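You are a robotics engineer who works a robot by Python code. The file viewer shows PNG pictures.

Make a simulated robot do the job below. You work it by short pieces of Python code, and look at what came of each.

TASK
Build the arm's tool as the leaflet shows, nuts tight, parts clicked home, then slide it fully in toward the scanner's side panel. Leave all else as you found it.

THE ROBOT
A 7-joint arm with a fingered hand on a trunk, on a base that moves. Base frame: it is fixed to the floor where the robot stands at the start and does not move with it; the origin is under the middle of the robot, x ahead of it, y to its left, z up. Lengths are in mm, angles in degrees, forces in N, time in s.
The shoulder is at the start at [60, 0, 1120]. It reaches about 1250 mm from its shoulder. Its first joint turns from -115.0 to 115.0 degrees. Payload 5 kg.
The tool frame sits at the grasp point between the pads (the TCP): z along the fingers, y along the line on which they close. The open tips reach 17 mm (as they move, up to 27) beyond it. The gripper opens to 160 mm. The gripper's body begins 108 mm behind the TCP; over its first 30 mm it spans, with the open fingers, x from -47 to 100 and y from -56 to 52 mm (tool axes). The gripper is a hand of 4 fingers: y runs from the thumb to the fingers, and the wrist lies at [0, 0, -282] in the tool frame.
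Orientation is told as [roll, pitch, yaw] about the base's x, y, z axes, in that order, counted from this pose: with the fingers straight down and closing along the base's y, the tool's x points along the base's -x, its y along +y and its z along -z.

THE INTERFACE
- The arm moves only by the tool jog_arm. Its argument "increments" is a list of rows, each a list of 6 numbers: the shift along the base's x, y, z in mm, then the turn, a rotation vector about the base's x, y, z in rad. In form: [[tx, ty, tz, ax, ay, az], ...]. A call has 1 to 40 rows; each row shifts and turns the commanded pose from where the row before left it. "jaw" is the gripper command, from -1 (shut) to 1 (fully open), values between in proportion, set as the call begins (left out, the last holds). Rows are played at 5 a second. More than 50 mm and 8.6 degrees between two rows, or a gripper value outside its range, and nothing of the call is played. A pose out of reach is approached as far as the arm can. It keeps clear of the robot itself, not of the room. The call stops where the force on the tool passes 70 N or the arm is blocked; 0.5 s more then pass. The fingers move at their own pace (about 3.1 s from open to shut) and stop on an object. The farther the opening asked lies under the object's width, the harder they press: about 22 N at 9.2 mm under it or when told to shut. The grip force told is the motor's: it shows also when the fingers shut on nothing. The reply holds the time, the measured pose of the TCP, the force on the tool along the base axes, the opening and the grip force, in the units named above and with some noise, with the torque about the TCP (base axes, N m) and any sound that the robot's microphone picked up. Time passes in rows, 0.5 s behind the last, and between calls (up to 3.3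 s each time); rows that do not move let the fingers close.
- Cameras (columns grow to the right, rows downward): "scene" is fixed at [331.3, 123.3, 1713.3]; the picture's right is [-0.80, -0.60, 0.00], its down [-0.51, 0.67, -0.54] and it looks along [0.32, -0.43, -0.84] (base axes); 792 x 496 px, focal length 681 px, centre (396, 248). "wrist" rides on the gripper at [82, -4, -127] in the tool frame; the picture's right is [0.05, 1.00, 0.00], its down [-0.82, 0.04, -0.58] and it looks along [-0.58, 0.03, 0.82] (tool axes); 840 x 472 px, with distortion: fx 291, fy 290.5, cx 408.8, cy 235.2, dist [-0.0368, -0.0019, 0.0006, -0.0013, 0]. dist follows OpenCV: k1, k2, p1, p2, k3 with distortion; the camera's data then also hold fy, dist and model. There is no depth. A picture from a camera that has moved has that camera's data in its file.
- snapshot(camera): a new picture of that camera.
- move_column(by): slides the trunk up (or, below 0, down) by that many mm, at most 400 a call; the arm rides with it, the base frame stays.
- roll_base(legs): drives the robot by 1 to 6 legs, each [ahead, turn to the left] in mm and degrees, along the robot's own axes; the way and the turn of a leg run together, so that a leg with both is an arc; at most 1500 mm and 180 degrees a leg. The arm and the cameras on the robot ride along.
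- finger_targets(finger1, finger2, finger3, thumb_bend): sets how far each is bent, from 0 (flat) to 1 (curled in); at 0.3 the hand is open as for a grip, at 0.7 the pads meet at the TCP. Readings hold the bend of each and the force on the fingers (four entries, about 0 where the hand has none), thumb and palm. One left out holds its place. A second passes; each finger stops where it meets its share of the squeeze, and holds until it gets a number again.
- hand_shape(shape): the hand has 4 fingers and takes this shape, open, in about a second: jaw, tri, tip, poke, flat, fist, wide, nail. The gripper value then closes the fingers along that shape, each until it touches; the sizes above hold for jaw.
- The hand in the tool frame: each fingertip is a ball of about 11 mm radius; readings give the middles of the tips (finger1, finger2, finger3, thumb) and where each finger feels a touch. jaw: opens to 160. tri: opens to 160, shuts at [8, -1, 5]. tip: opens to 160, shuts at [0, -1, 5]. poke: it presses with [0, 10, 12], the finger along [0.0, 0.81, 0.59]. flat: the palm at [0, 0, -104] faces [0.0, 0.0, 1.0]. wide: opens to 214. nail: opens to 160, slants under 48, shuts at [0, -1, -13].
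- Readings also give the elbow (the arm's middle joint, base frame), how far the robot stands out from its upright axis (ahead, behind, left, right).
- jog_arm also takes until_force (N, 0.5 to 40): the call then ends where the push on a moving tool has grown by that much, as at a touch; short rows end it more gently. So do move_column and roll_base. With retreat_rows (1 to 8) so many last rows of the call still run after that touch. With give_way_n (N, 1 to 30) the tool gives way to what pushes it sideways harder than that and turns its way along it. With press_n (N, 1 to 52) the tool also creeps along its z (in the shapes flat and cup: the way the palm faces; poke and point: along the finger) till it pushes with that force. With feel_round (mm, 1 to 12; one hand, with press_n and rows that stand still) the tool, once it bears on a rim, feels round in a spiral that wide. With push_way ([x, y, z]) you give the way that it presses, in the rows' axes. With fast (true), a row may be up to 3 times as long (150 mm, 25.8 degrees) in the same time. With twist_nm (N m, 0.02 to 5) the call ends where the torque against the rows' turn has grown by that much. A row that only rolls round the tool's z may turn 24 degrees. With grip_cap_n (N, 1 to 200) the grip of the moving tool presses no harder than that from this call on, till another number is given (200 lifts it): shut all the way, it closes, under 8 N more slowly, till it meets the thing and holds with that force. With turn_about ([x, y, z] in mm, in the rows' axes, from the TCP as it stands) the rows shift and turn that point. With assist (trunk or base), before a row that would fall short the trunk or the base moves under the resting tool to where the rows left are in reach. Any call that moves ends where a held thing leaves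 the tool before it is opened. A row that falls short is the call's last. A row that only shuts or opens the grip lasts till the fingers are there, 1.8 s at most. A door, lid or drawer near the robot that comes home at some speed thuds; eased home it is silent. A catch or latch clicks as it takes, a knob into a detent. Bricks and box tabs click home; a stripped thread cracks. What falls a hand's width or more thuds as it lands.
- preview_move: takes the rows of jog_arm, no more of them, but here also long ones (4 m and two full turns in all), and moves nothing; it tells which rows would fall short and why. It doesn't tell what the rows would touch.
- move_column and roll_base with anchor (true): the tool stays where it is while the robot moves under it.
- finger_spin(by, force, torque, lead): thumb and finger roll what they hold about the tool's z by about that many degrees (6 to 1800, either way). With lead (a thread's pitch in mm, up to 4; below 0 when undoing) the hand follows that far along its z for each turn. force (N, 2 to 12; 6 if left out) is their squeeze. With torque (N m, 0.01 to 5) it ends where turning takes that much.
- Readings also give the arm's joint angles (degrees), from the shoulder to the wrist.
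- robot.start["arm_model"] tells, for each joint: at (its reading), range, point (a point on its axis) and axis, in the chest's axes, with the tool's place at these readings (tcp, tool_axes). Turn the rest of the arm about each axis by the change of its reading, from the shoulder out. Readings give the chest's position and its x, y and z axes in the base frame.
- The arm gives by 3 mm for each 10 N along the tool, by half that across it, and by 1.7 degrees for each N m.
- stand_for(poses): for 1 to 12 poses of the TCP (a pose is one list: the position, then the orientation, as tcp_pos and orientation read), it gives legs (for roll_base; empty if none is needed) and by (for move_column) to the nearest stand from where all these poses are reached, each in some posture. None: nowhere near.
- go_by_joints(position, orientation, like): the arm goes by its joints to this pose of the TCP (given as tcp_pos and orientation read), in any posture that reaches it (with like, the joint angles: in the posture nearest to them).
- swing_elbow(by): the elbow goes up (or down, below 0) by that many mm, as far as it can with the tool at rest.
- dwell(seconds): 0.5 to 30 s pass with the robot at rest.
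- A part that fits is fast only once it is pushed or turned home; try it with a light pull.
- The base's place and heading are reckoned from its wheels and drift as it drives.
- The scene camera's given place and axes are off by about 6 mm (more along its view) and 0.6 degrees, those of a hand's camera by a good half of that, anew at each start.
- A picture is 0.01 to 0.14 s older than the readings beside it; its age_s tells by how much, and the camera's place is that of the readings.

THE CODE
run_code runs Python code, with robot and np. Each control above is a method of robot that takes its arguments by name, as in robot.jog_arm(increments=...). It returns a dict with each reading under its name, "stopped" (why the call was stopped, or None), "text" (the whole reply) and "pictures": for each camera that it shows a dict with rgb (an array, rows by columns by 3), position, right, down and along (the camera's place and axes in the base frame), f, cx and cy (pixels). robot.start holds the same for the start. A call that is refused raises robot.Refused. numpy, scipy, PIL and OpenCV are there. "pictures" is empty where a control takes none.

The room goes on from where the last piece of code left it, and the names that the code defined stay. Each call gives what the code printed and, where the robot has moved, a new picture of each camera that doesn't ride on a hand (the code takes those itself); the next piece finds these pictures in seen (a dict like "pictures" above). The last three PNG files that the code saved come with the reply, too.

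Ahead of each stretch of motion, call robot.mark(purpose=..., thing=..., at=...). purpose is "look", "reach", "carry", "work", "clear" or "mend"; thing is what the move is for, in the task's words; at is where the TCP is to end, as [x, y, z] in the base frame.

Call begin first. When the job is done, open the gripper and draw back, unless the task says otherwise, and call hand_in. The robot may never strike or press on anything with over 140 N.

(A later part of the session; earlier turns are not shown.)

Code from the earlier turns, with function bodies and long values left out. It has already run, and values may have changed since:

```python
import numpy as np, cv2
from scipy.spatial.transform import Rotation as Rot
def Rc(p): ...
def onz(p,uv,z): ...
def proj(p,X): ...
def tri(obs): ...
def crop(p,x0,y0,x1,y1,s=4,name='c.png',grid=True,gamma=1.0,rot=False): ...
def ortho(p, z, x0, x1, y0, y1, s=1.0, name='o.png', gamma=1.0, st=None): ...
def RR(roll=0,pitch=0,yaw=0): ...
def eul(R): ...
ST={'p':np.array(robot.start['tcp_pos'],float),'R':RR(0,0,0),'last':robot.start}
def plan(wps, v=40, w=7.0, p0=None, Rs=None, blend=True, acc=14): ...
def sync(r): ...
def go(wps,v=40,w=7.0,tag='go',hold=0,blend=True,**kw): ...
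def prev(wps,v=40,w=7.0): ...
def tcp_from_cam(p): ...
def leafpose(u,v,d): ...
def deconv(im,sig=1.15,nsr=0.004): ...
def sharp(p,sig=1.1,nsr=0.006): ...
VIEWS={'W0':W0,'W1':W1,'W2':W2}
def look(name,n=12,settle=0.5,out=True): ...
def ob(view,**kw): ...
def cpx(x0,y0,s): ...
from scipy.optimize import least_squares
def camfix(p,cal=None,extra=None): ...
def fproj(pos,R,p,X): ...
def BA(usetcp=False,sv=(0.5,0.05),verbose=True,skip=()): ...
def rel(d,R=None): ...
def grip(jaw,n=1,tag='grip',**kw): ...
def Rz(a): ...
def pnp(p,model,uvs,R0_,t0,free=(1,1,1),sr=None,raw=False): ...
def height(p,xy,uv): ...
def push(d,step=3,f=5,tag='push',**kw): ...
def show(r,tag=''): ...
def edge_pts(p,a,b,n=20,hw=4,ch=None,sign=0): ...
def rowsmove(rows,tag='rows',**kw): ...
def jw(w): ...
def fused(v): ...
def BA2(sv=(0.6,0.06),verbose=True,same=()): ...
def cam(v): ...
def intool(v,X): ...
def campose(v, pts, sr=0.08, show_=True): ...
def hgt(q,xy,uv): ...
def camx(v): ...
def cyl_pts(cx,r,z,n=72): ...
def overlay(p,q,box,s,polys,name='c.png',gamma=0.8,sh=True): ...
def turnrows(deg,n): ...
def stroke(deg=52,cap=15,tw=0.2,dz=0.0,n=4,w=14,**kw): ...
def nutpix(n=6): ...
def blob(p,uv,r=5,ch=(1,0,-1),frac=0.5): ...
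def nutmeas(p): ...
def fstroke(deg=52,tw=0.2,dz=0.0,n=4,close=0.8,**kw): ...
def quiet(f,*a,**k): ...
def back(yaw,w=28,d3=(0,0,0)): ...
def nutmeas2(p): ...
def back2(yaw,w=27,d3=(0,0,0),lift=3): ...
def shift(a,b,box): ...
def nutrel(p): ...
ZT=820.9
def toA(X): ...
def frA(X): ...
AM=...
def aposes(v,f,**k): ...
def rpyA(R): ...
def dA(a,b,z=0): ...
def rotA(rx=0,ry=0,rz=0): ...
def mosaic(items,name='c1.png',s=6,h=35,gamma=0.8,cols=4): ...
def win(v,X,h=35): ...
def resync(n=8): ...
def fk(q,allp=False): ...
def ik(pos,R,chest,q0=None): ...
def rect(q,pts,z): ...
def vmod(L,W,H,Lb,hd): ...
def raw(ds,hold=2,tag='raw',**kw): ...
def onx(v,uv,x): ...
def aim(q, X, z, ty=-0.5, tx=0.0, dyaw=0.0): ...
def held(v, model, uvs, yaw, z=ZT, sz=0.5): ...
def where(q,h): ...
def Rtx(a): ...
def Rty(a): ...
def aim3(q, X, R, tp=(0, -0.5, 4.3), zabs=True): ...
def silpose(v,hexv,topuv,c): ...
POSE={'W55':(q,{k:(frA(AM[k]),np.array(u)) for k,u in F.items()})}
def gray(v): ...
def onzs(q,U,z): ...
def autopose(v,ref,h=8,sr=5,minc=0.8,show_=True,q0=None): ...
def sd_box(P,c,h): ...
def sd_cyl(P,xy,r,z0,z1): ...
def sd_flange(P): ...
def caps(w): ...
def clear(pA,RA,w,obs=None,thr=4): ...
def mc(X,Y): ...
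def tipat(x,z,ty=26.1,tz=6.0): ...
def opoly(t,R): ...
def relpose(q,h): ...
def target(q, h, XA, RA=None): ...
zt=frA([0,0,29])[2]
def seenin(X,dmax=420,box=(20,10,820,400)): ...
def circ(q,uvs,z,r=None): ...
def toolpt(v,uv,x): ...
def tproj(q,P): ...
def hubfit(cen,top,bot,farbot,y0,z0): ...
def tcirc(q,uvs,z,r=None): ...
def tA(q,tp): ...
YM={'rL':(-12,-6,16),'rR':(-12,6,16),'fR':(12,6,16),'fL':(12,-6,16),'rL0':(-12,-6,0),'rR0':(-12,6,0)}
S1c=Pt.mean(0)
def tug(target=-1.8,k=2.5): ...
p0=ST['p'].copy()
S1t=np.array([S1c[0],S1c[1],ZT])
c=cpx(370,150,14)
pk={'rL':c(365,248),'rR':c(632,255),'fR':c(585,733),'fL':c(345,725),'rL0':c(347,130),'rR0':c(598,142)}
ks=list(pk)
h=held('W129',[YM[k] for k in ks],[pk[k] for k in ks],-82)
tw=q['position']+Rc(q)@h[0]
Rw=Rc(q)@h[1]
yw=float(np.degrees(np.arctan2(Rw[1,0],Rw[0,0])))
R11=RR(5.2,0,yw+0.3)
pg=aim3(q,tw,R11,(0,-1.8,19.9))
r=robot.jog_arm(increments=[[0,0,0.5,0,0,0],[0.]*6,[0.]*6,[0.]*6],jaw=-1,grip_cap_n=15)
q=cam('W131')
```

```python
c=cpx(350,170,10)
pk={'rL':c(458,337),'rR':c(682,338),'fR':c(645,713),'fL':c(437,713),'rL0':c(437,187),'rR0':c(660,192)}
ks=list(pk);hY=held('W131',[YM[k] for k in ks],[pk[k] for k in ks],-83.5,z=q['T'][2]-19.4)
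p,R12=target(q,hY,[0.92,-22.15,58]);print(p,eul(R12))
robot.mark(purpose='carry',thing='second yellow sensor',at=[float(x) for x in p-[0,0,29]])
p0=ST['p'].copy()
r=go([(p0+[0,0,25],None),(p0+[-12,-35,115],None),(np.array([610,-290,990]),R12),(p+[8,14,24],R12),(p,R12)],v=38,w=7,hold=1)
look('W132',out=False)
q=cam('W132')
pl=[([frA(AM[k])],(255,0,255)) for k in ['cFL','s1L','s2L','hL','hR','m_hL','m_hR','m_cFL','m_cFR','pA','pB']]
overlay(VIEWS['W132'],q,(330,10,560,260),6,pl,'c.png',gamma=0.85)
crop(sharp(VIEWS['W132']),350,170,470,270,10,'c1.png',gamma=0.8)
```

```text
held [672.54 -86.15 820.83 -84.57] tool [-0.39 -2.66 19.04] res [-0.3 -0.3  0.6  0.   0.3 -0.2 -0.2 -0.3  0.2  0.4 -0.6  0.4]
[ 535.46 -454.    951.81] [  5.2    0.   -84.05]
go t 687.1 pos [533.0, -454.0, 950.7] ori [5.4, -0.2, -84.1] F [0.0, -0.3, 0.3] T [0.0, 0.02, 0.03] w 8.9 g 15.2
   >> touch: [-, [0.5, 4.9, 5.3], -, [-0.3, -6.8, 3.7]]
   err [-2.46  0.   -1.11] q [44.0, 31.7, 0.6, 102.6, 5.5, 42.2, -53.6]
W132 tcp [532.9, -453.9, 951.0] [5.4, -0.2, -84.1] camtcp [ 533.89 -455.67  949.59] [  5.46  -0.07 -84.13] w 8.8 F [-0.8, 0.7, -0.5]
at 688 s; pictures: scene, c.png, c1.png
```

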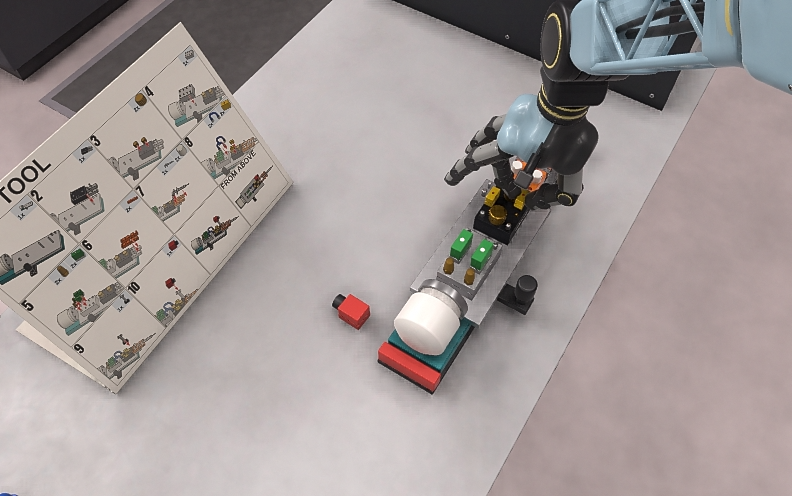

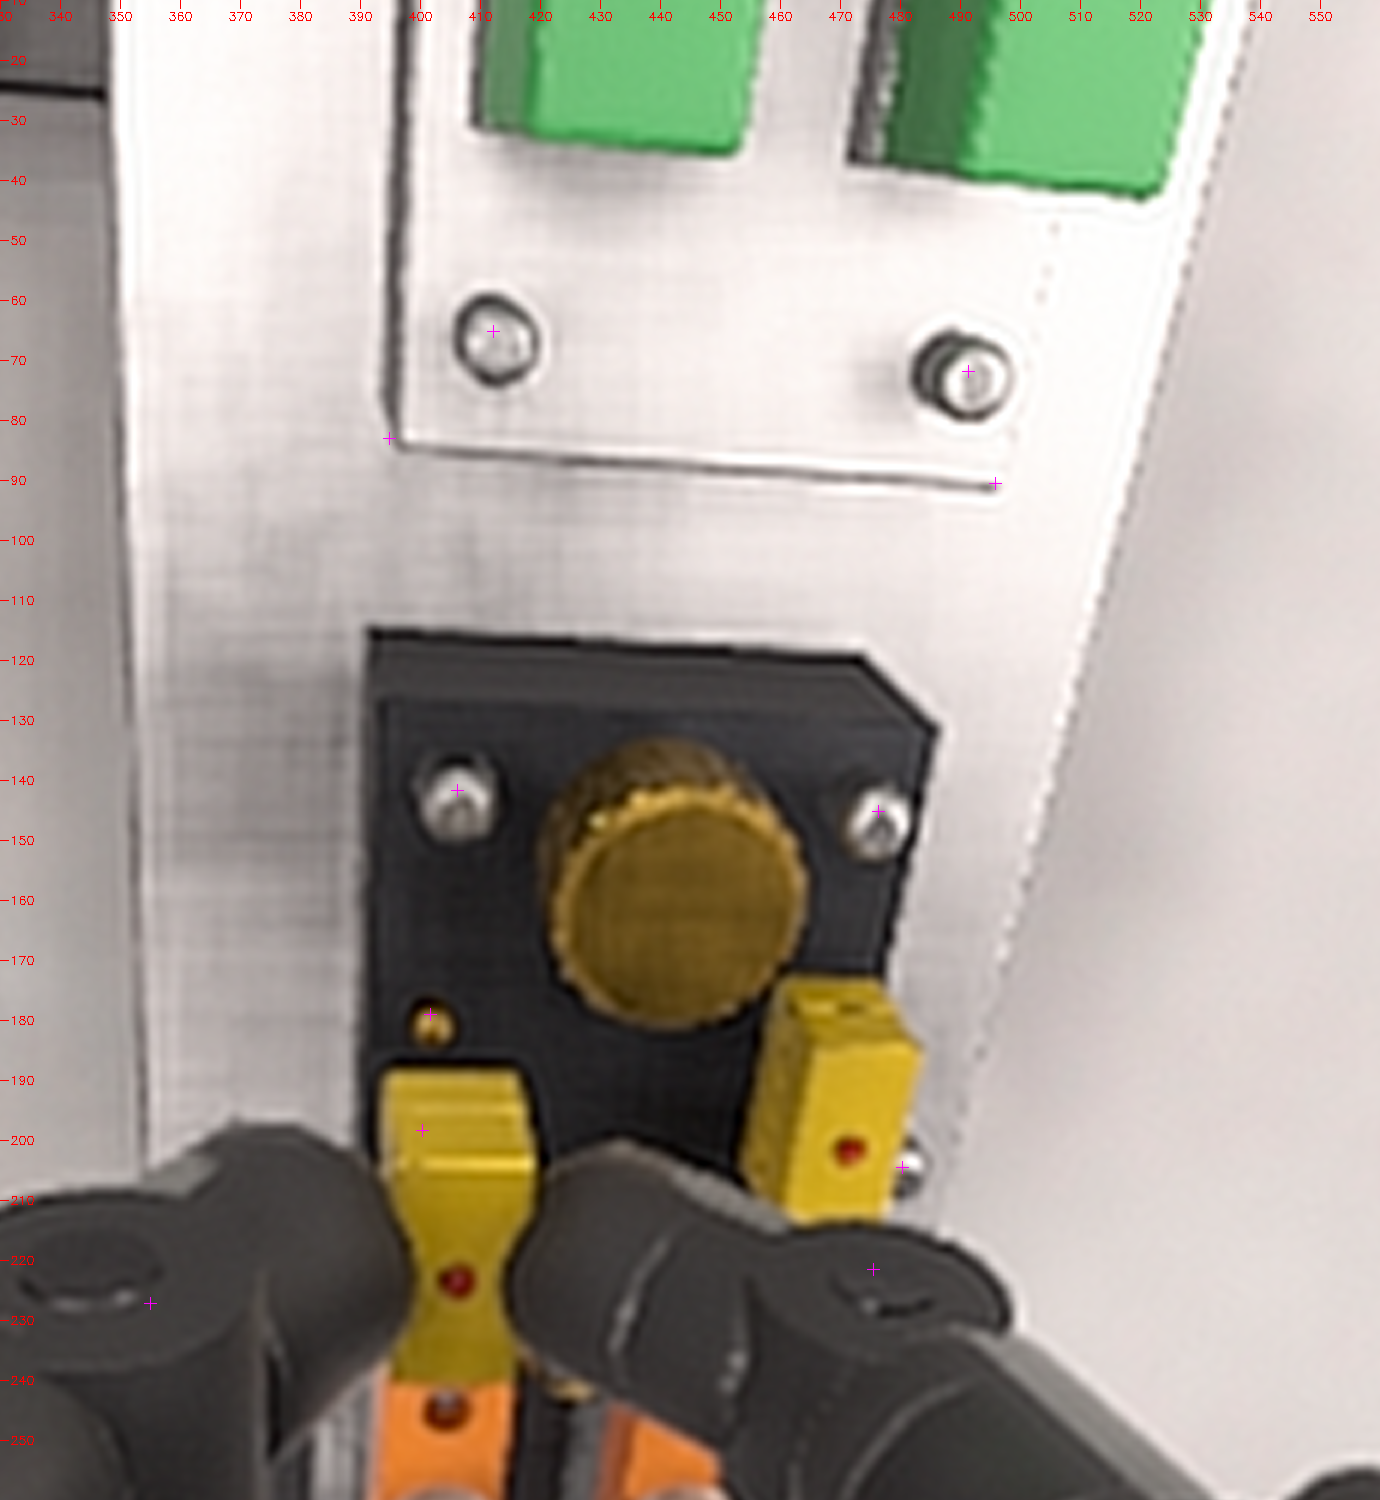

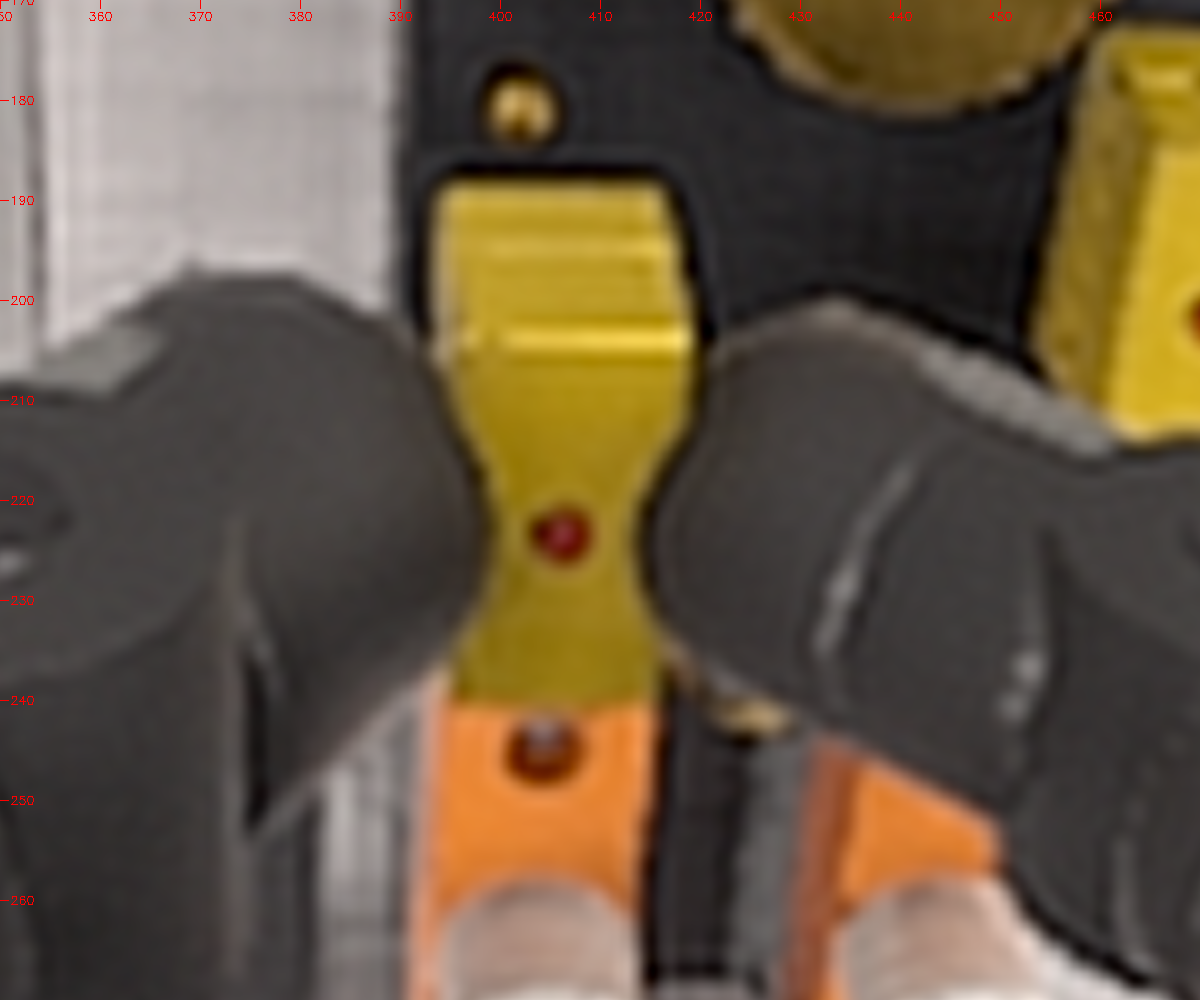

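```python
def inhand(v,model,uvs,h0,sz=0.4,sr=1.5):
    # refine an in-hand pose (camera frame) with a prior on its depth along the tool and on its tilt
    q=cam(v);M=np.array(model,float);U=np.array(uvs,float)
    t0=q['position']+Rc(q)@h0[0];R0_=Rc(q)@h0[1]
    def f(x):
        R=Rot.from_rotvec(np.radians(x[3:])).as_matrix()@R0_
        return np.r_[(proj(q,M@R.T+t0+x[:3])-U).ravel()/0.45,x[2]/sz,x[3:5]/sr]
    s=least_squares(f,np.zeros(6));R=Rot.from_rotvec(np.radians(s.x[3:])).as_matrix()@R0_
    print(' inhand d',s.x,'res',np.round(s.fun[:-3]*0.45,1))
    return (t0+s.x[:3]-q['position'])@Rc(q),Rc(q).T@R
c=cpx(350,170,10)
pk={'rL':c(466,338),'rR':c(691,340),'fR':c(654,709),'fL':c(450,709),'rL0':c(440,183),'rR0':c(665,188)}
ks=list(pk);hY=inhand('W132',[YM[k] for k in ks],[pk[k] for k in ks],hY)
c=cpx(330,10,6)
f={'m_hL':c(500,340),'m_hR':c(973,379),'hL':c(458,802),'hR':c(878,822),'s1L':c(432,1025),'bbRL':c(367,627),'bbRR':c(863,655)}
q=aposes('W132',f)
fe={k:(frA(AM[k]),np.array(u)) for k,u in f.items()}
u=c(849,1150);fe['led']=(onz(q,u,frA([0,0,45.8])[2]),np.array(u));print('led',toA(fe['led'][0]))
u=c(938,730);fe['btRR']=(onz(q,u,zt),np.array(u));print('bt',toA(fe['btRR'][0]))
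POSE['W132']=(q,fe)
x,o=where(q,hY)
for k in ['s1L']: print(k,toA(onz(q,f[k],frA([0,0,34.3])[2])))
for k in ['hL','hR','m_hL','m_hR']: print(k,toA(onz(q,f[k],frA([0,0,37.4])[2])))
da,db=0.92-x[0],-22.1-x[1]
if max(abs(da),abs(db))<4:
    dz=38.3-x[2];Rn=Rz(-o[2]*0.8)@ST['R']
    r=go([rel(dA(da,db,dz*0.55),Rn),rel(dA(da,db,dz),Rn)],v=9,hold=1)
    look('W133',out=False)
    q=autopose('W133','W132',minc=0.75)
    where(q,hY);print(ST['last']['touch'])
    crop(sharp(VIEWS['W133']),330,120,530,290,7,'c1.png',gamma=0.7)
```

```text
inhand d [0.37 0.52 0.09 1.32 0.23 0.59] res [-0.4 -0.1  0.4 -0.1  0.4 -0.3 -0.5 -0.2  0.5  0.4 -0.5  0.2]
 campose W132 [-0.24  0.49 -1.18  0.06 -0.02  0.02] T [ 533.17 -454.07  949.65] res [0.9 0.5 0.2 0.5 0.2 0.7 0.5]
led [ 1.42 21.84 45.8 ]
bt [-37.99  27.8   29.  ]
 part in A [ -0.29 -22.12  57.59] [-0.27  1.33  0.7 ]
s1L [ -6.01 -22.05  34.3 ]
hL [-30.92 -21.31  37.4 ]
hR [-30.98  20.52  37.4 ]
m_hL [-70.37 -20.53  37.4 ]
m_hR [-70.45  20.86  37.4 ]
go t 688.6 pos [532.5, -456.4, 931.0] ori [5.4, -0.2, -84.6] F [-0.1, 0.0, 0.0] T [0.03, 0.03, 0.01] w 8.8 g 14.7
   >> touch: [-, [0.4, 5.7, 4.3], -, [0.4, -6.7, 4.2]]
   err [-3.07 -1.2  -1.52] q [43.9, 33.2, 0.5, 102.9, 5.6, 40.3, -53.3]
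W133 tcp [532.6, -456.2, 931.0] [5.4, -0.2, -84.6] camtcp [ 532.97 -456.09  930.3 ] [  5.49  -0.   -84.54] w 8.8 F [0.1, 0.0, -0.5]
 matched ['m_hL', 'm_hR', 'hL', 'hR', 'bbRL', 'bbRR', 'btRR']
 campose W133 [ 1.06  0.29 -0.81  0.01 -0.01 -0.01] T [ 533.83 -455.83  930.19] res [0.1 0.1 0.1 0.2 0.3 0.2 0. ]
 part in A [  1.52 -21.6   38.12] [-0.27  1.33  0.22]
[None, [0.5, 4.9, 5.0], None, [-0.3, -6.9, 4.3]]
at 689 s; pictures: scene, c1.png
```

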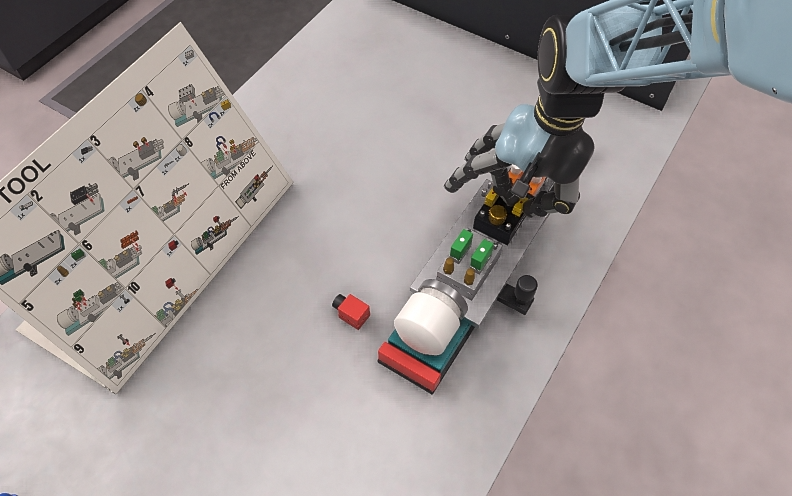

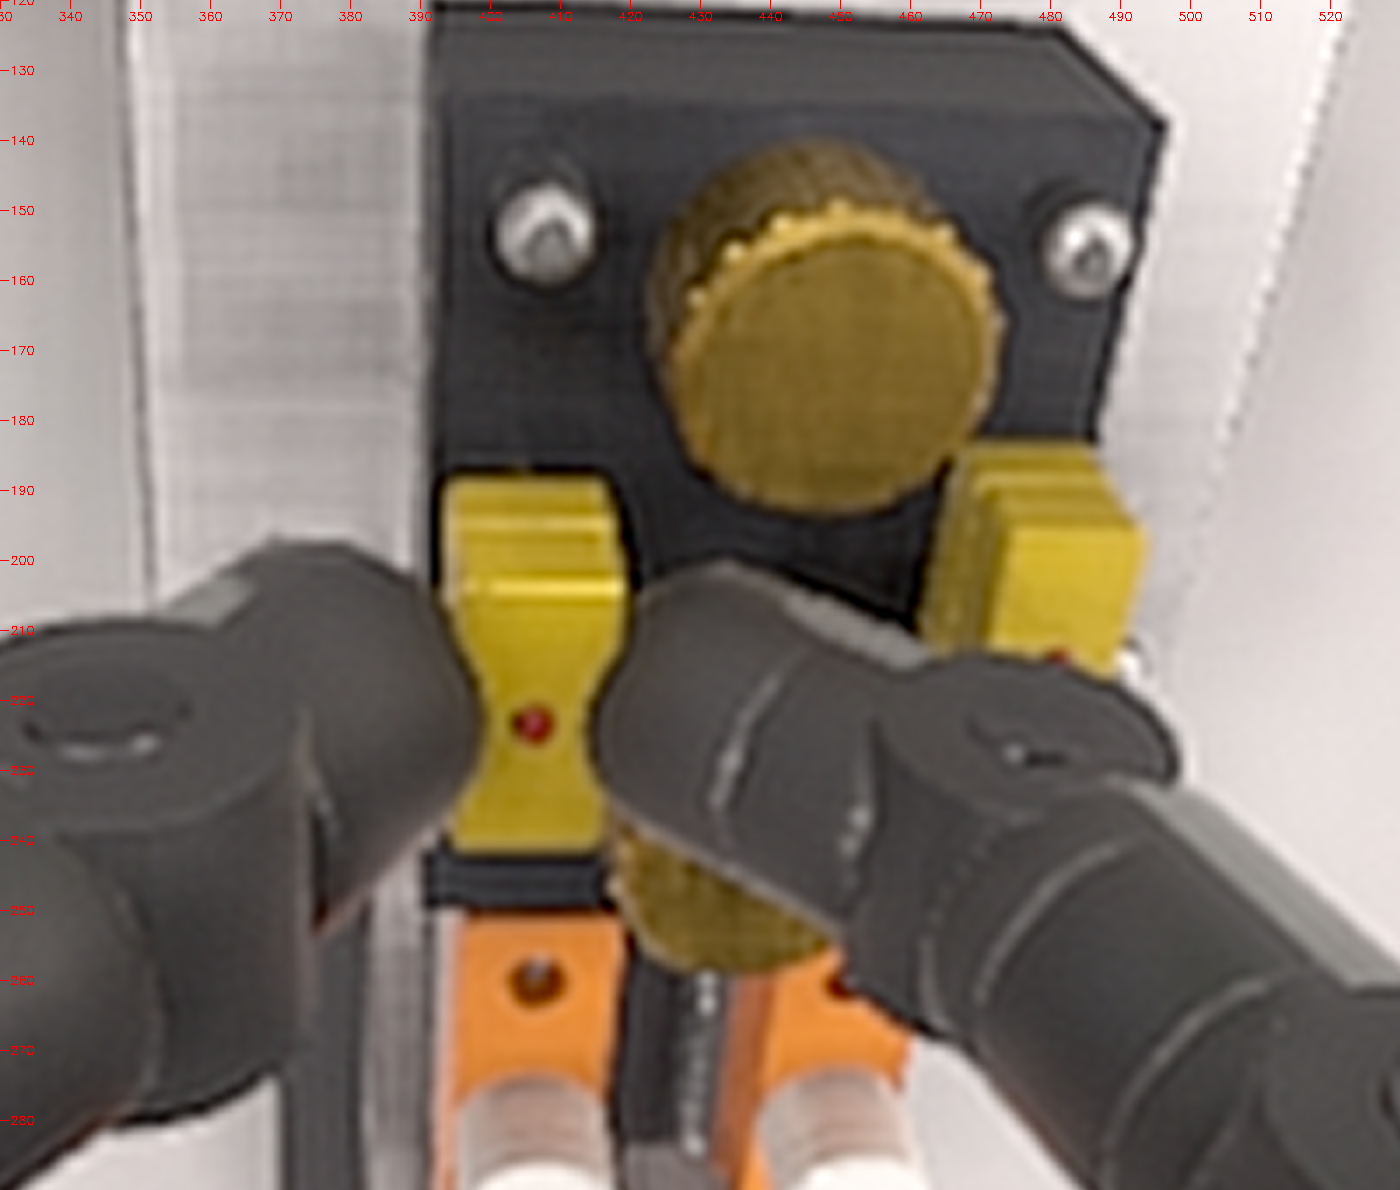

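```python
robot.mark(purpose='work',thing='second yellow sensor onto its pins',at=[float(x) for x in ST['p']+dA(-0.4,-0.3,-9)])
r=raw([dA(-0.4,-0.3,-1.3)],hold=1)
look('W134',out=False)
q=autopose('W134','W133',minc=0.75)
where(q,hY)
```

```text
raw t 689.5 pos [532.6, -454.8, 929.3] ori [5.4, -0.2, -84.6] F [0.0, 0.9, -0.5] T [-0.01, 0.02, 0.03] w 8.8 g 14.8
   >> touch: [-, [-0.3, 5.0, 4.8], -, [-0.4, -7.0, 4.2]]
W134 tcp [532.6, -454.8, 929.4] [5.4, -0.2, -84.6] camtcp [ 533.12 -455.75  929.03] [  5.47  -0.1  -84.63] w 8.8 F [0.0, -0.6, 0.0]
 matched ['m_hL', 'm_hR', 'hL', 'hR', 'bbRL', 'bbRR', 'btRR']
 campose W134 [ 0.35  0.09 -0.29 -0.01 -0.    0.03] T [ 533.23 -455.14  929.19] res [0.1 0.1 0.1 0.1 0.4 0.3 0. ]
 part in A [  0.81 -22.15  37.12] [-0.28  1.25  0.21]
at 690 s; pictures: scene
```

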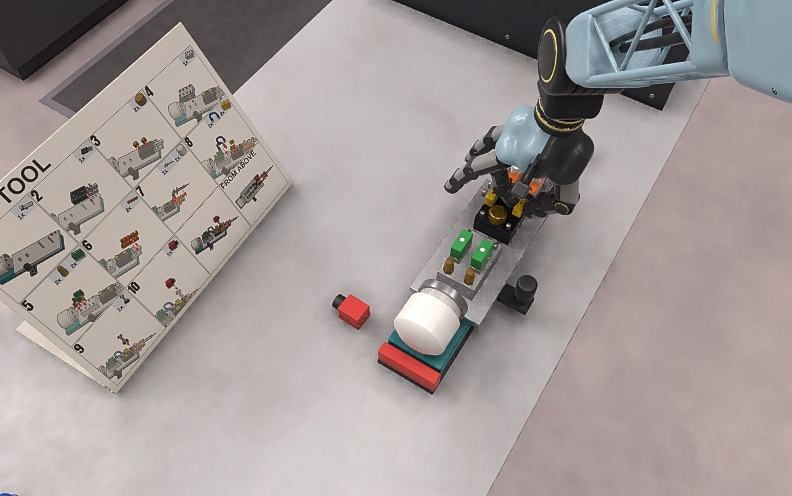

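```python
r=raw([[0,0,-1.0],[0,0,-1.2],[0,0,-1.3],[0,0,-1.3]],hold=2)
if r['mean force'][2]<1.5:
    r=raw([[0,0,-1.5]]*5+[[0,0,-0.6]],hold=2,grip_cap_n=200)
    if 'snap' not in r['text'] and r['mean force'][2]<12:
        r=raw([[0,0,-1.2],[0,0,-1.2]],hold=2)
look('W135',out=False,settle=0)
q=autopose('W135','W134',minc=0.75)
where(q,hY)
crop(sharp(VIEWS['W135']),330,120,530,290,7,'c1.png',gamma=0.7)
```

```text
raw t 691.3 pos [532.9, -456.2, 927.1] ori [5.4, -0.3, -84.6] F [-0.5, 0.3, 3.3] T [-0.01, 0.05, 0.0] w 8.8 g 15.4
   >> mean force: [0.02, -0.56, 2.52] | touch: [-, [-0.2, 5.9, 5.6], -, [0.1, -7.0, 3.9]]
W135 tcp [532.9, -456.2, 927.1] [5.4, -0.3, -84.6] camtcp [ 534.65 -456.78  926.9 ] [  5.45  -0.15 -84.65] w 8.8 F [-0.5, 0.3, 3.3]
 matched ['m_hL', 'm_hR', 'hL', 'hR', 'bbRL', 'bbRR', 'btRR']
 campose W135 [ 0.21  0.77 -1.28  0.01  0.    0.03] T [ 533.92 -455.66  925.9 ] res [0.2 0.1 0.1 0.2 0.2 0.1 0. ]
 part in A [  1.4  -21.51  33.84] [-0.3   1.19  0.19]
at 691 s; pictures: scene, c1.png
```

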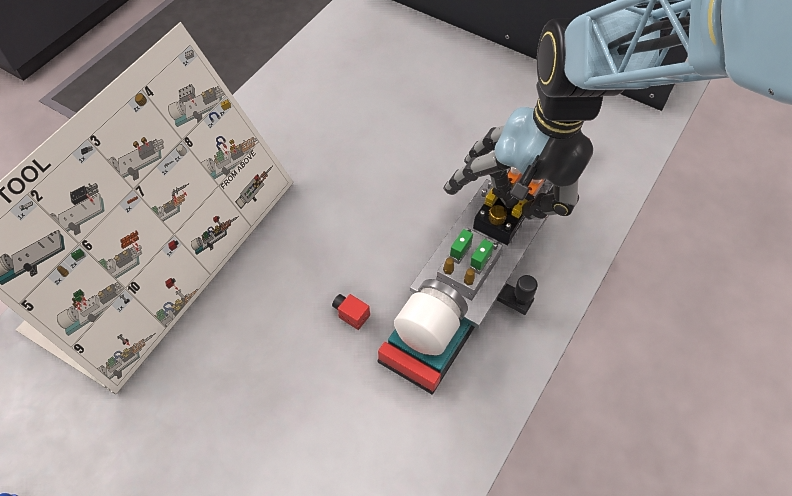

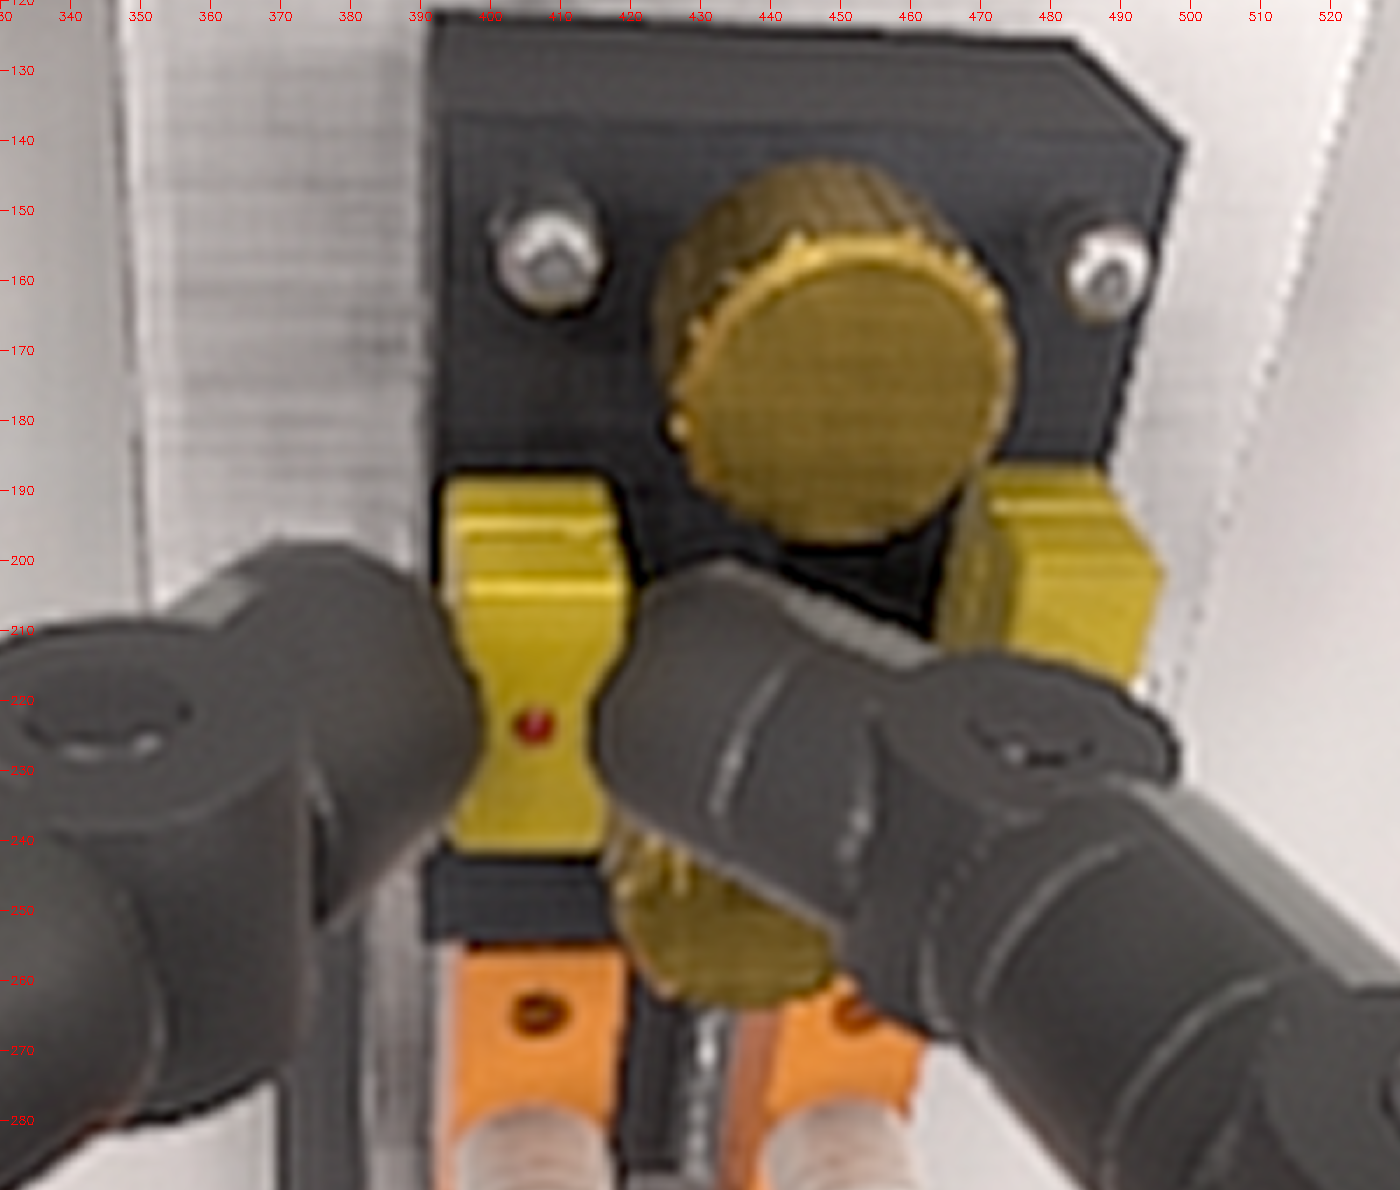

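```python
r=raw([dA(-0.3,-0.3,0.1),dA(-0.3,-0.3,0)],hold=2)
look('W136',out=False,settle=0)
q=autopose('W136','W135',minc=0.75)
where(q,hY)
```

```text
raw t 692.2 pos [532.4, -455.8, 927.1] ori [5.5, -0.3, -84.6] F [0.3, -1.4, 2.9] T [-0.06, -0.05, 0.01] w 8.9 g 14.9
   >> mean force: [1.47, -1.11, 2.8] | touch: [-, [0.1, 4.8, 4.5], -, [-0.1, -6.8, 4.1]]
W136 tcp [532.4, -455.8, 927.1] [5.5, -0.3, -84.6] camtcp [ 534.13 -455.88  925.96] [  5.52  -0.18 -84.56] w 8.9 F [0.3, -1.4, 2.9]
 matched ['m_hL', 'm_hR', 'hL', 'hR', 'bbRL', 'bbRR', 'btRR']
 campose W136 [ 0.31  0.49 -1.12  0.01  0.01 -0.02] T [ 533.45 -455.33  925.9 ] res [0.2 0.1 0.  0.2 0.2 0.1 0. ]
 part in A [  1.04 -21.93  33.84] [-0.22  1.18  0.19]
at 692 s; pictures: scene
```

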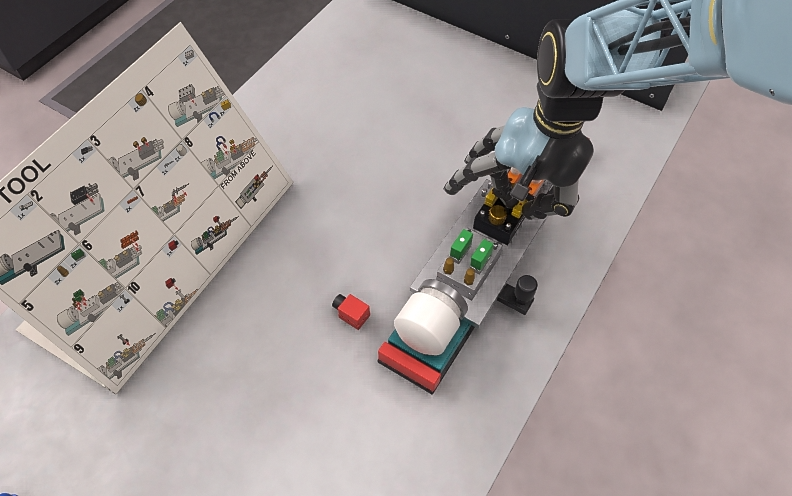

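```python
r=raw([dA(-0.1,-0.1,1.7)],hold=2)
look('W137',out=False,settle=0)
q=autopose('W137','W135',minc=0.75)
where(q,hY)
crop(sharp(VIEWS['W137']),350,170,470,270,10,'c1.png',gamma=0.8)
```

```text
raw t 692.9 pos [533.0, -454.6, 928.4] ori [5.4, -0.3, -84.6] F [0.3, -1.7, 1.4] T [0.01, -0.05, -0.01] w 8.8 g 15.2
   >> mean force: [0.46, -0.71, 0.39] | touch: [-, [0.5, 5.5, 4.6], -, [-0.3, -7.2, 3.7]]
W137 tcp [533.0, -454.6, 928.4] [5.4, -0.3, -84.6] camtcp [ 532.29 -456.27  927.34] [  5.53  -0.16 -84.61] w 8.8 F [0.3, -1.7, 1.4]
 matched ['m_hL', 'm_hR', 'hL', 'hR', 'bbRL', 'bbRR', 'btRR']
 campose W137 [ 0.19  0.61 -1.35  0.02  0.01 -0.01] T [ 532.82 -454.69  926.98] res [0.3 0.2 0.2 0.1 0.3 0.1 0. ]
 part in A [  0.35 -22.52  34.91] [-0.26  1.2   0.18]
at 693 s; pictures: scene, c1.png
```

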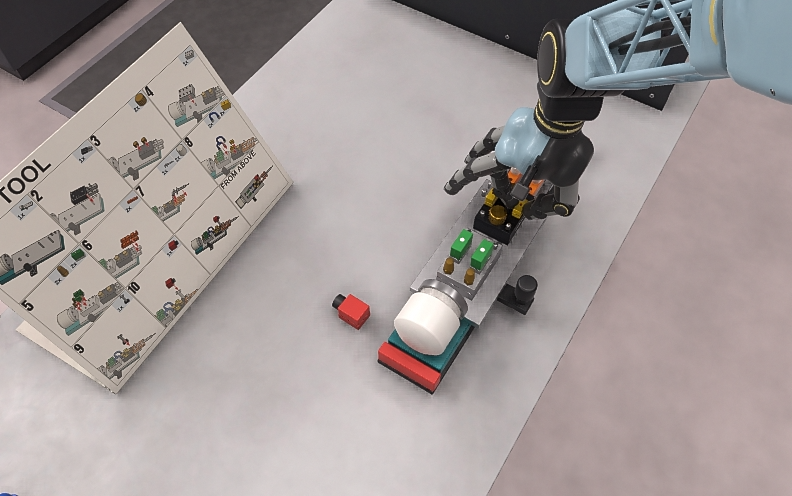

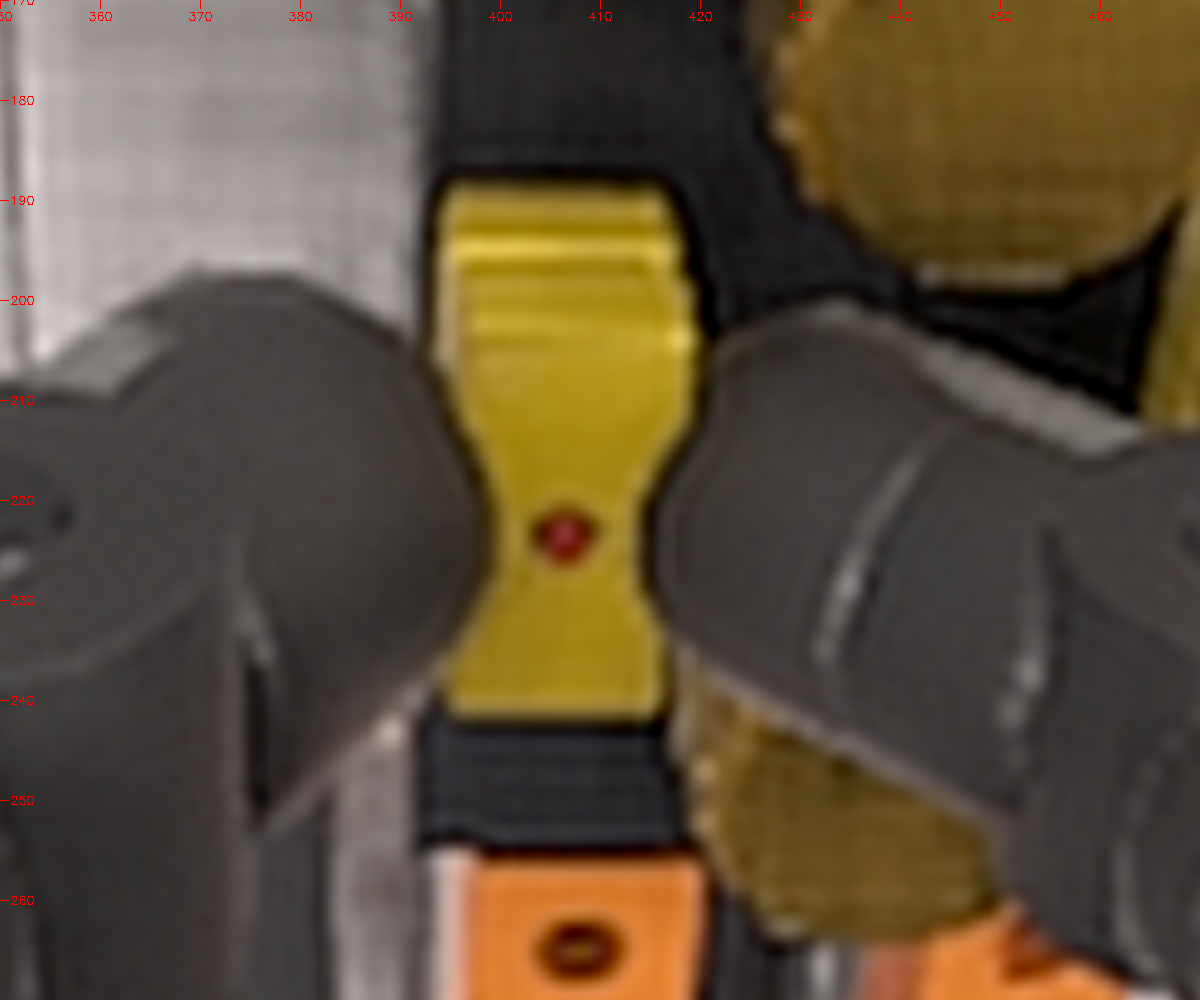

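```python
r=raw([[0,0,-1.0],[0,0,-1.1],[0,0,-1.1]],hold=2)
if r['mean force'][2]<1.8:
    r=raw([[0,0,-1.5]]*4+[[0,0,-0.8]],hold=2,grip_cap_n=200)
    if 'snap' not in r['text'] and r['mean force'][2]<12:
        r=raw([[0,0,-1.2],[0,0,-1.2]],hold=2)
look('W138',out=False,settle=0)
q=autopose('W138','W135',minc=0.75)
where(q,hY)
crop(sharp(VIEWS['W138']),330,120,530,290,7,'c1.png',gamma=0.7)
```

```text
raw t 694.0 pos [531.8, -454.6, 926.5] ori [5.5, -0.3, -84.6] F [1.1, -2.0, 5.1] T [0.0, -0.03, 0.01] w 8.8 g 15.2
   >> mean force: [0.59, -1.25, 5.01] | touch: [-, [-0.5, 4.7, 5.0], -, [-0.3, -6.4, 4.6]]
W138 tcp [531.8, -454.6, 926.5] [5.5, -0.3, -84.6] camtcp [ 532.55 -455.06  925.55] [  5.56  -0.16 -84.62] w 8.8 F [1.1, -2.0, 5.1]
 matched ['m_hL', 'm_hR', 'hL', 'hR', 'bbRL', 'bbRR', 'btRR']
 campose W138 [ 0.61 -0.45 -0.37  0.    0.   -0.02] T [ 532.71 -455.26  926.1 ] res [0.2 0.1 0.1 0.1 0.2 0.  0. ]
 part in A [  0.91 -22.65  34.04] [-0.19  1.18  0.17]
at 694 s; pictures: scene, c1.png
```

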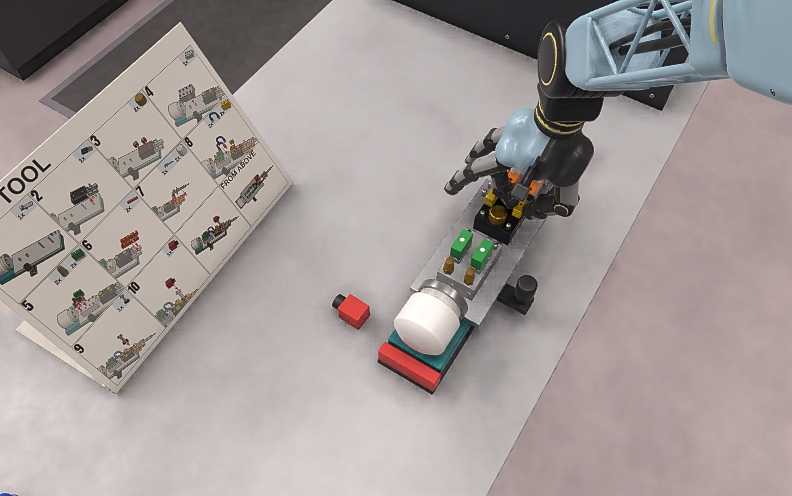

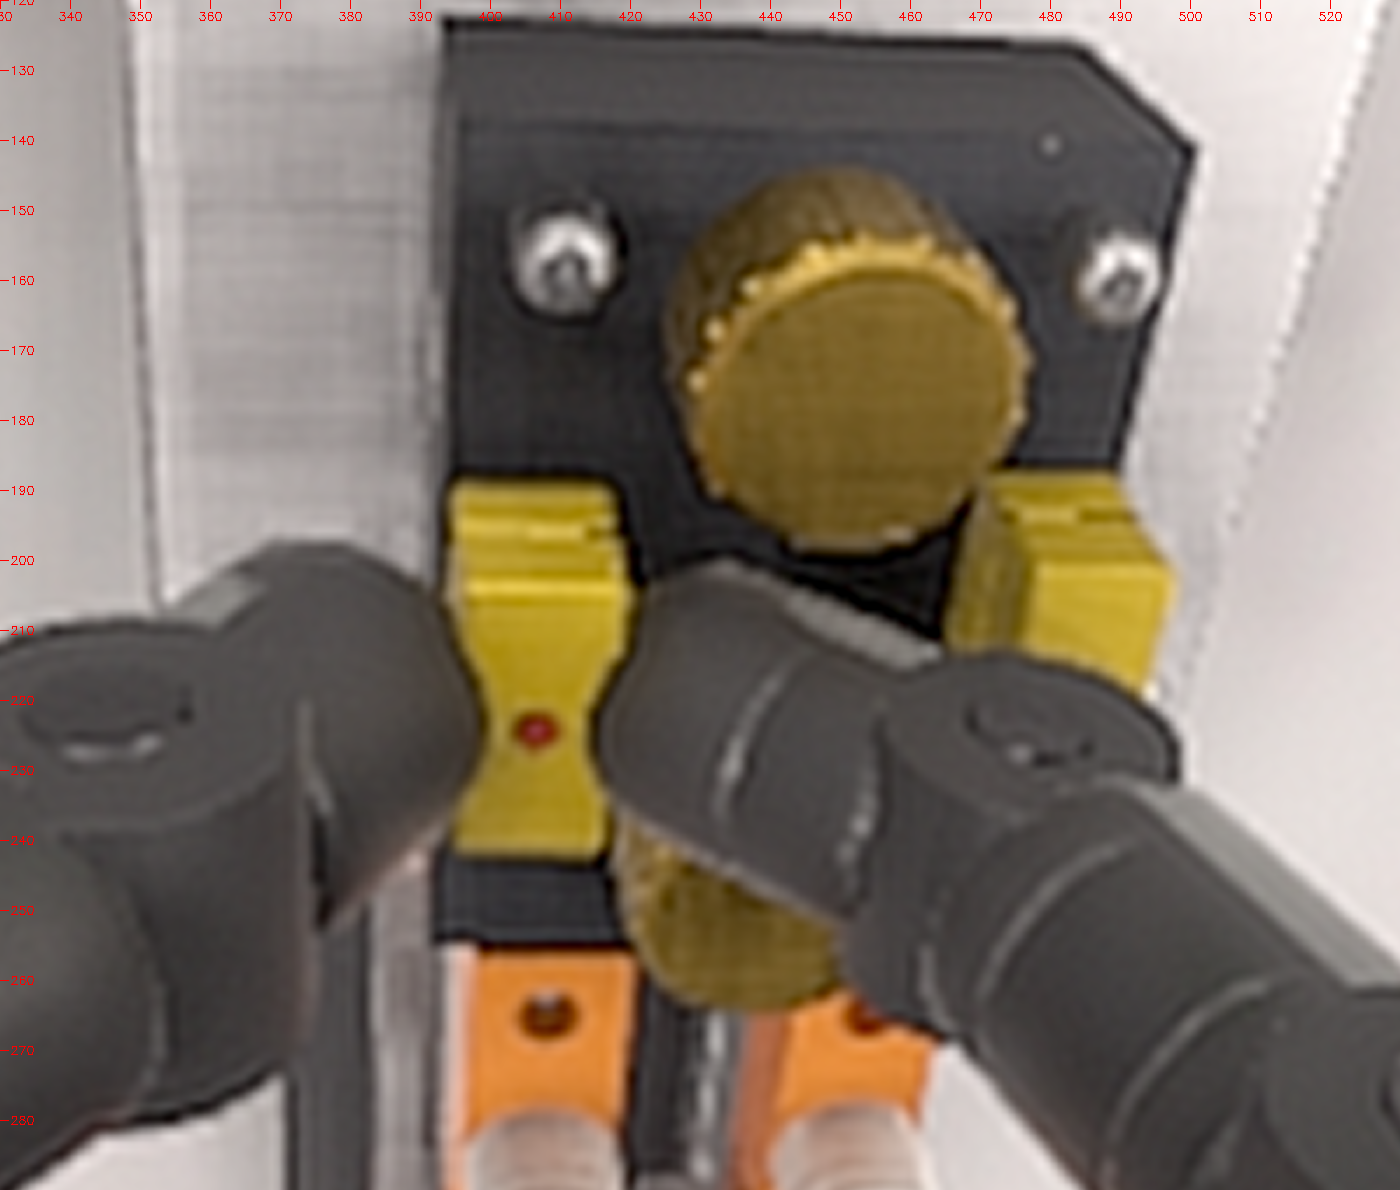

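```python
c=cpx(330,120,7)
zA=lambda z:frA([0,0,z])[2]
print('R bottom',toA(onz(q,c(1055,472),zA(29))),'R top',toA(onz(q,c(1100,566),zA(45))),toA(onz(q,c(1033,566),zA(45))),toA(onz(q,c(1172,568),zA(45))))
for z in (34,35,35.5):
    print(z,'bottom',toA(onz(q,c(532,481),zA(z))),'top',toA(onz(q,c(548,590),zA(z+16))),'front',toA(onz(q,c(528,857),zA(z+16))),'led',toA(onz(q,c(535,731),zA(z+16.8))))
q0=POSE['W132'][0];c6=cpx(330,10,6)
print('R led',toA(onz(q0,c6(849,1150),zA(45.8))))
q0=POSE['W128'][0]
print('first sensor led when seated',toA(onz(POSE['W126'][0],c(552,718),zA(45.8))))
print(POSE['W126'][0]['T'][2],q['T'][2])
crop(sharp(VIEWS['W138']),380,170,510,260,12,'c1.png',gamma=0.7)
```

```text
R bottom [-10.36  22.48  29.  ] R top [-10.28  21.32  45.  ] [-10.17  15.91  45.  ] [-10.21  27.22  45.  ]
34 bottom [-11.05 -22.27  34.  ] top [-10.31 -22.39  50.  ] front [ 14.32 -22.39  50.  ] led [  1.6  -22.68  50.8 ]
35 bottom [-11.56 -22.39  35.  ] top [-10.89 -22.51  51.  ] front [ 13.56 -22.51  51.  ] led [  0.93 -22.8   51.8 ]
35.5 bottom [-11.81 -22.45  35.5 ] top [-11.17 -22.58  51.5 ] front [ 13.17 -22.58  51.5 ] led [  0.59 -22.86  52.3 ]
R led [ 1.42 21.84 45.8 ]
first sensor led when seated [ 0.12 21.68 45.8 ]
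921.300665525131 926.100016432102
at 694 s; pictures: c1.png
```

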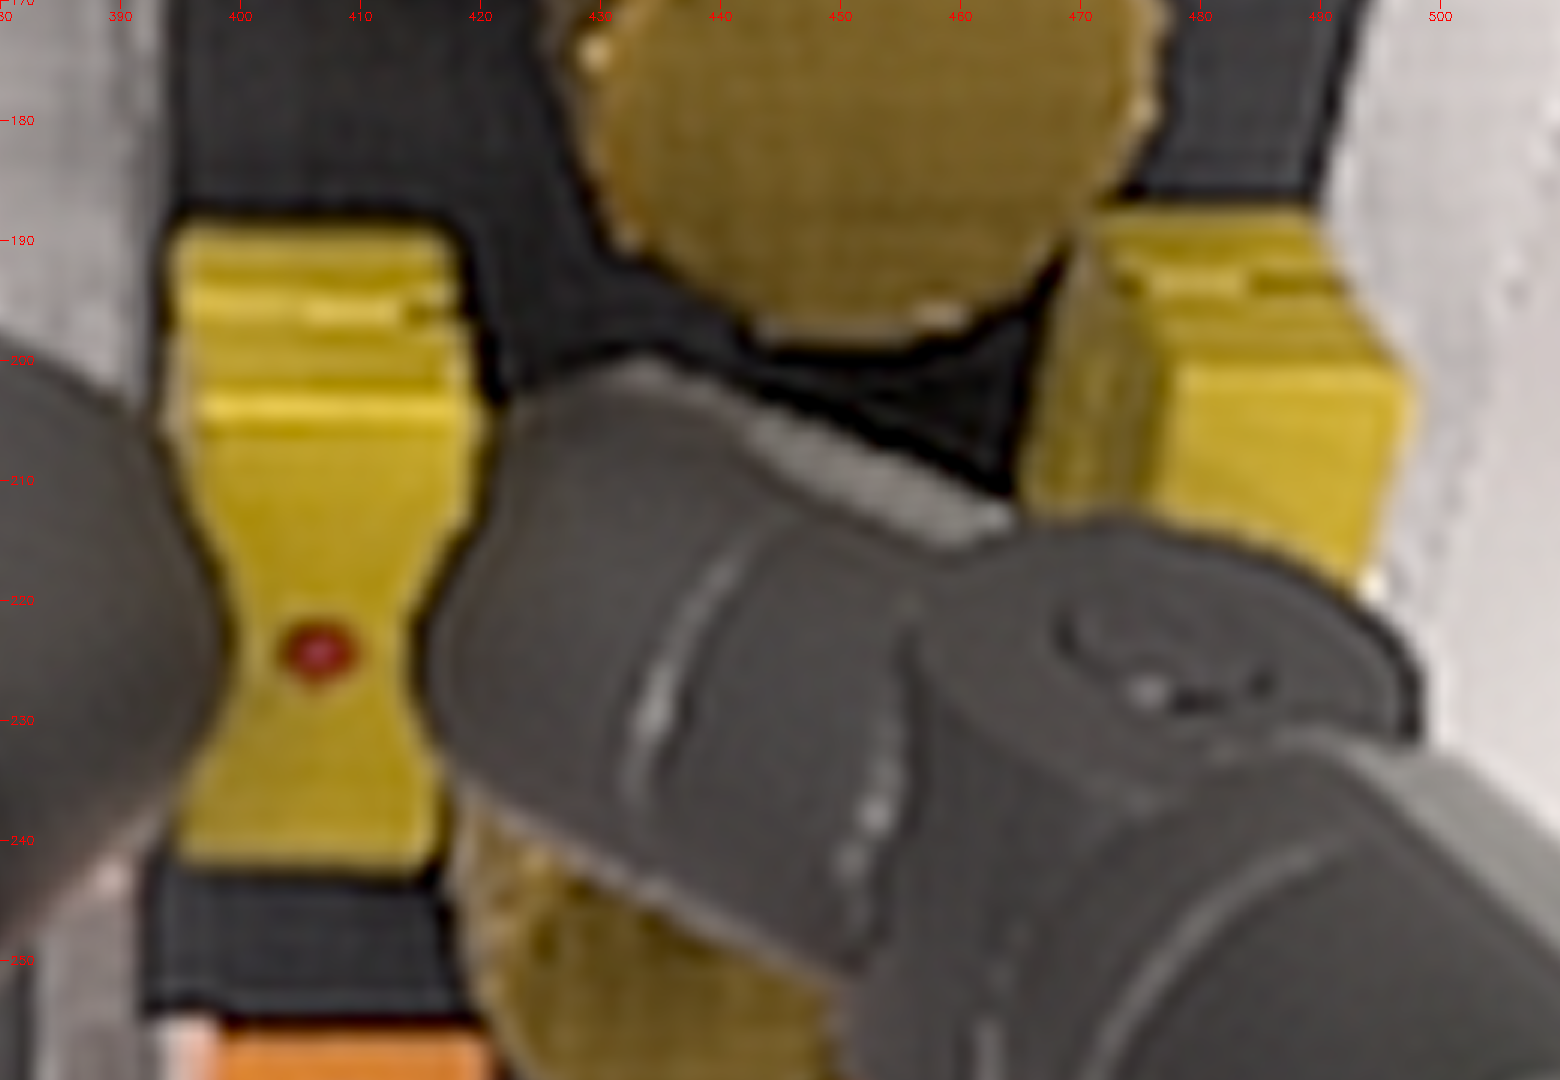

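```python
r=raw([[0,0,2.0],dA(0.1,0,1.4),dA(0.65,0.1,0),[0,0,-0.9]],hold=2)
look('W139',out=False,settle=0)
q=autopose('W139','W138',minc=0.75)
where(q,hY)
```

```text
raw t 695.3 pos [532.1, -454.7, 926.7] ori [5.4, -0.3, -84.6] F [-0.2, -1.1, 2.5] T [-0.02, 0.0, 0.0] w 8.8 g 14.8
   >> mean force: [-0.27, -0.36, 1.74] | touch: [-, [0.4, 4.7, 4.8], -, [-0.8, -7.5, 3.5]]
W139 tcp [532.1, -454.7, 926.7] [5.4, -0.3, -84.6] camtcp [ 532.89 -455.11  925.82] [  5.49  -0.09 -84.6 ] w 8.8 F [-0.2, -1.1, 2.5]
 matched ['m_hL', 'm_hR', 'hL', 'hR', 'bbRL', 'bbRR', 'btRR']
 campose W139 [ 0.59 -0.46 -0.43  0.01 -0.02 -0.01] T [ 533.08 -455.33  926.25] res [0.1 0.1 0.1 0.2 0.4 0.1 0.2]
 part in A [  1.   -22.31  34.19] [-0.26  1.23  0.19]
at 695 s; pictures: scene
```

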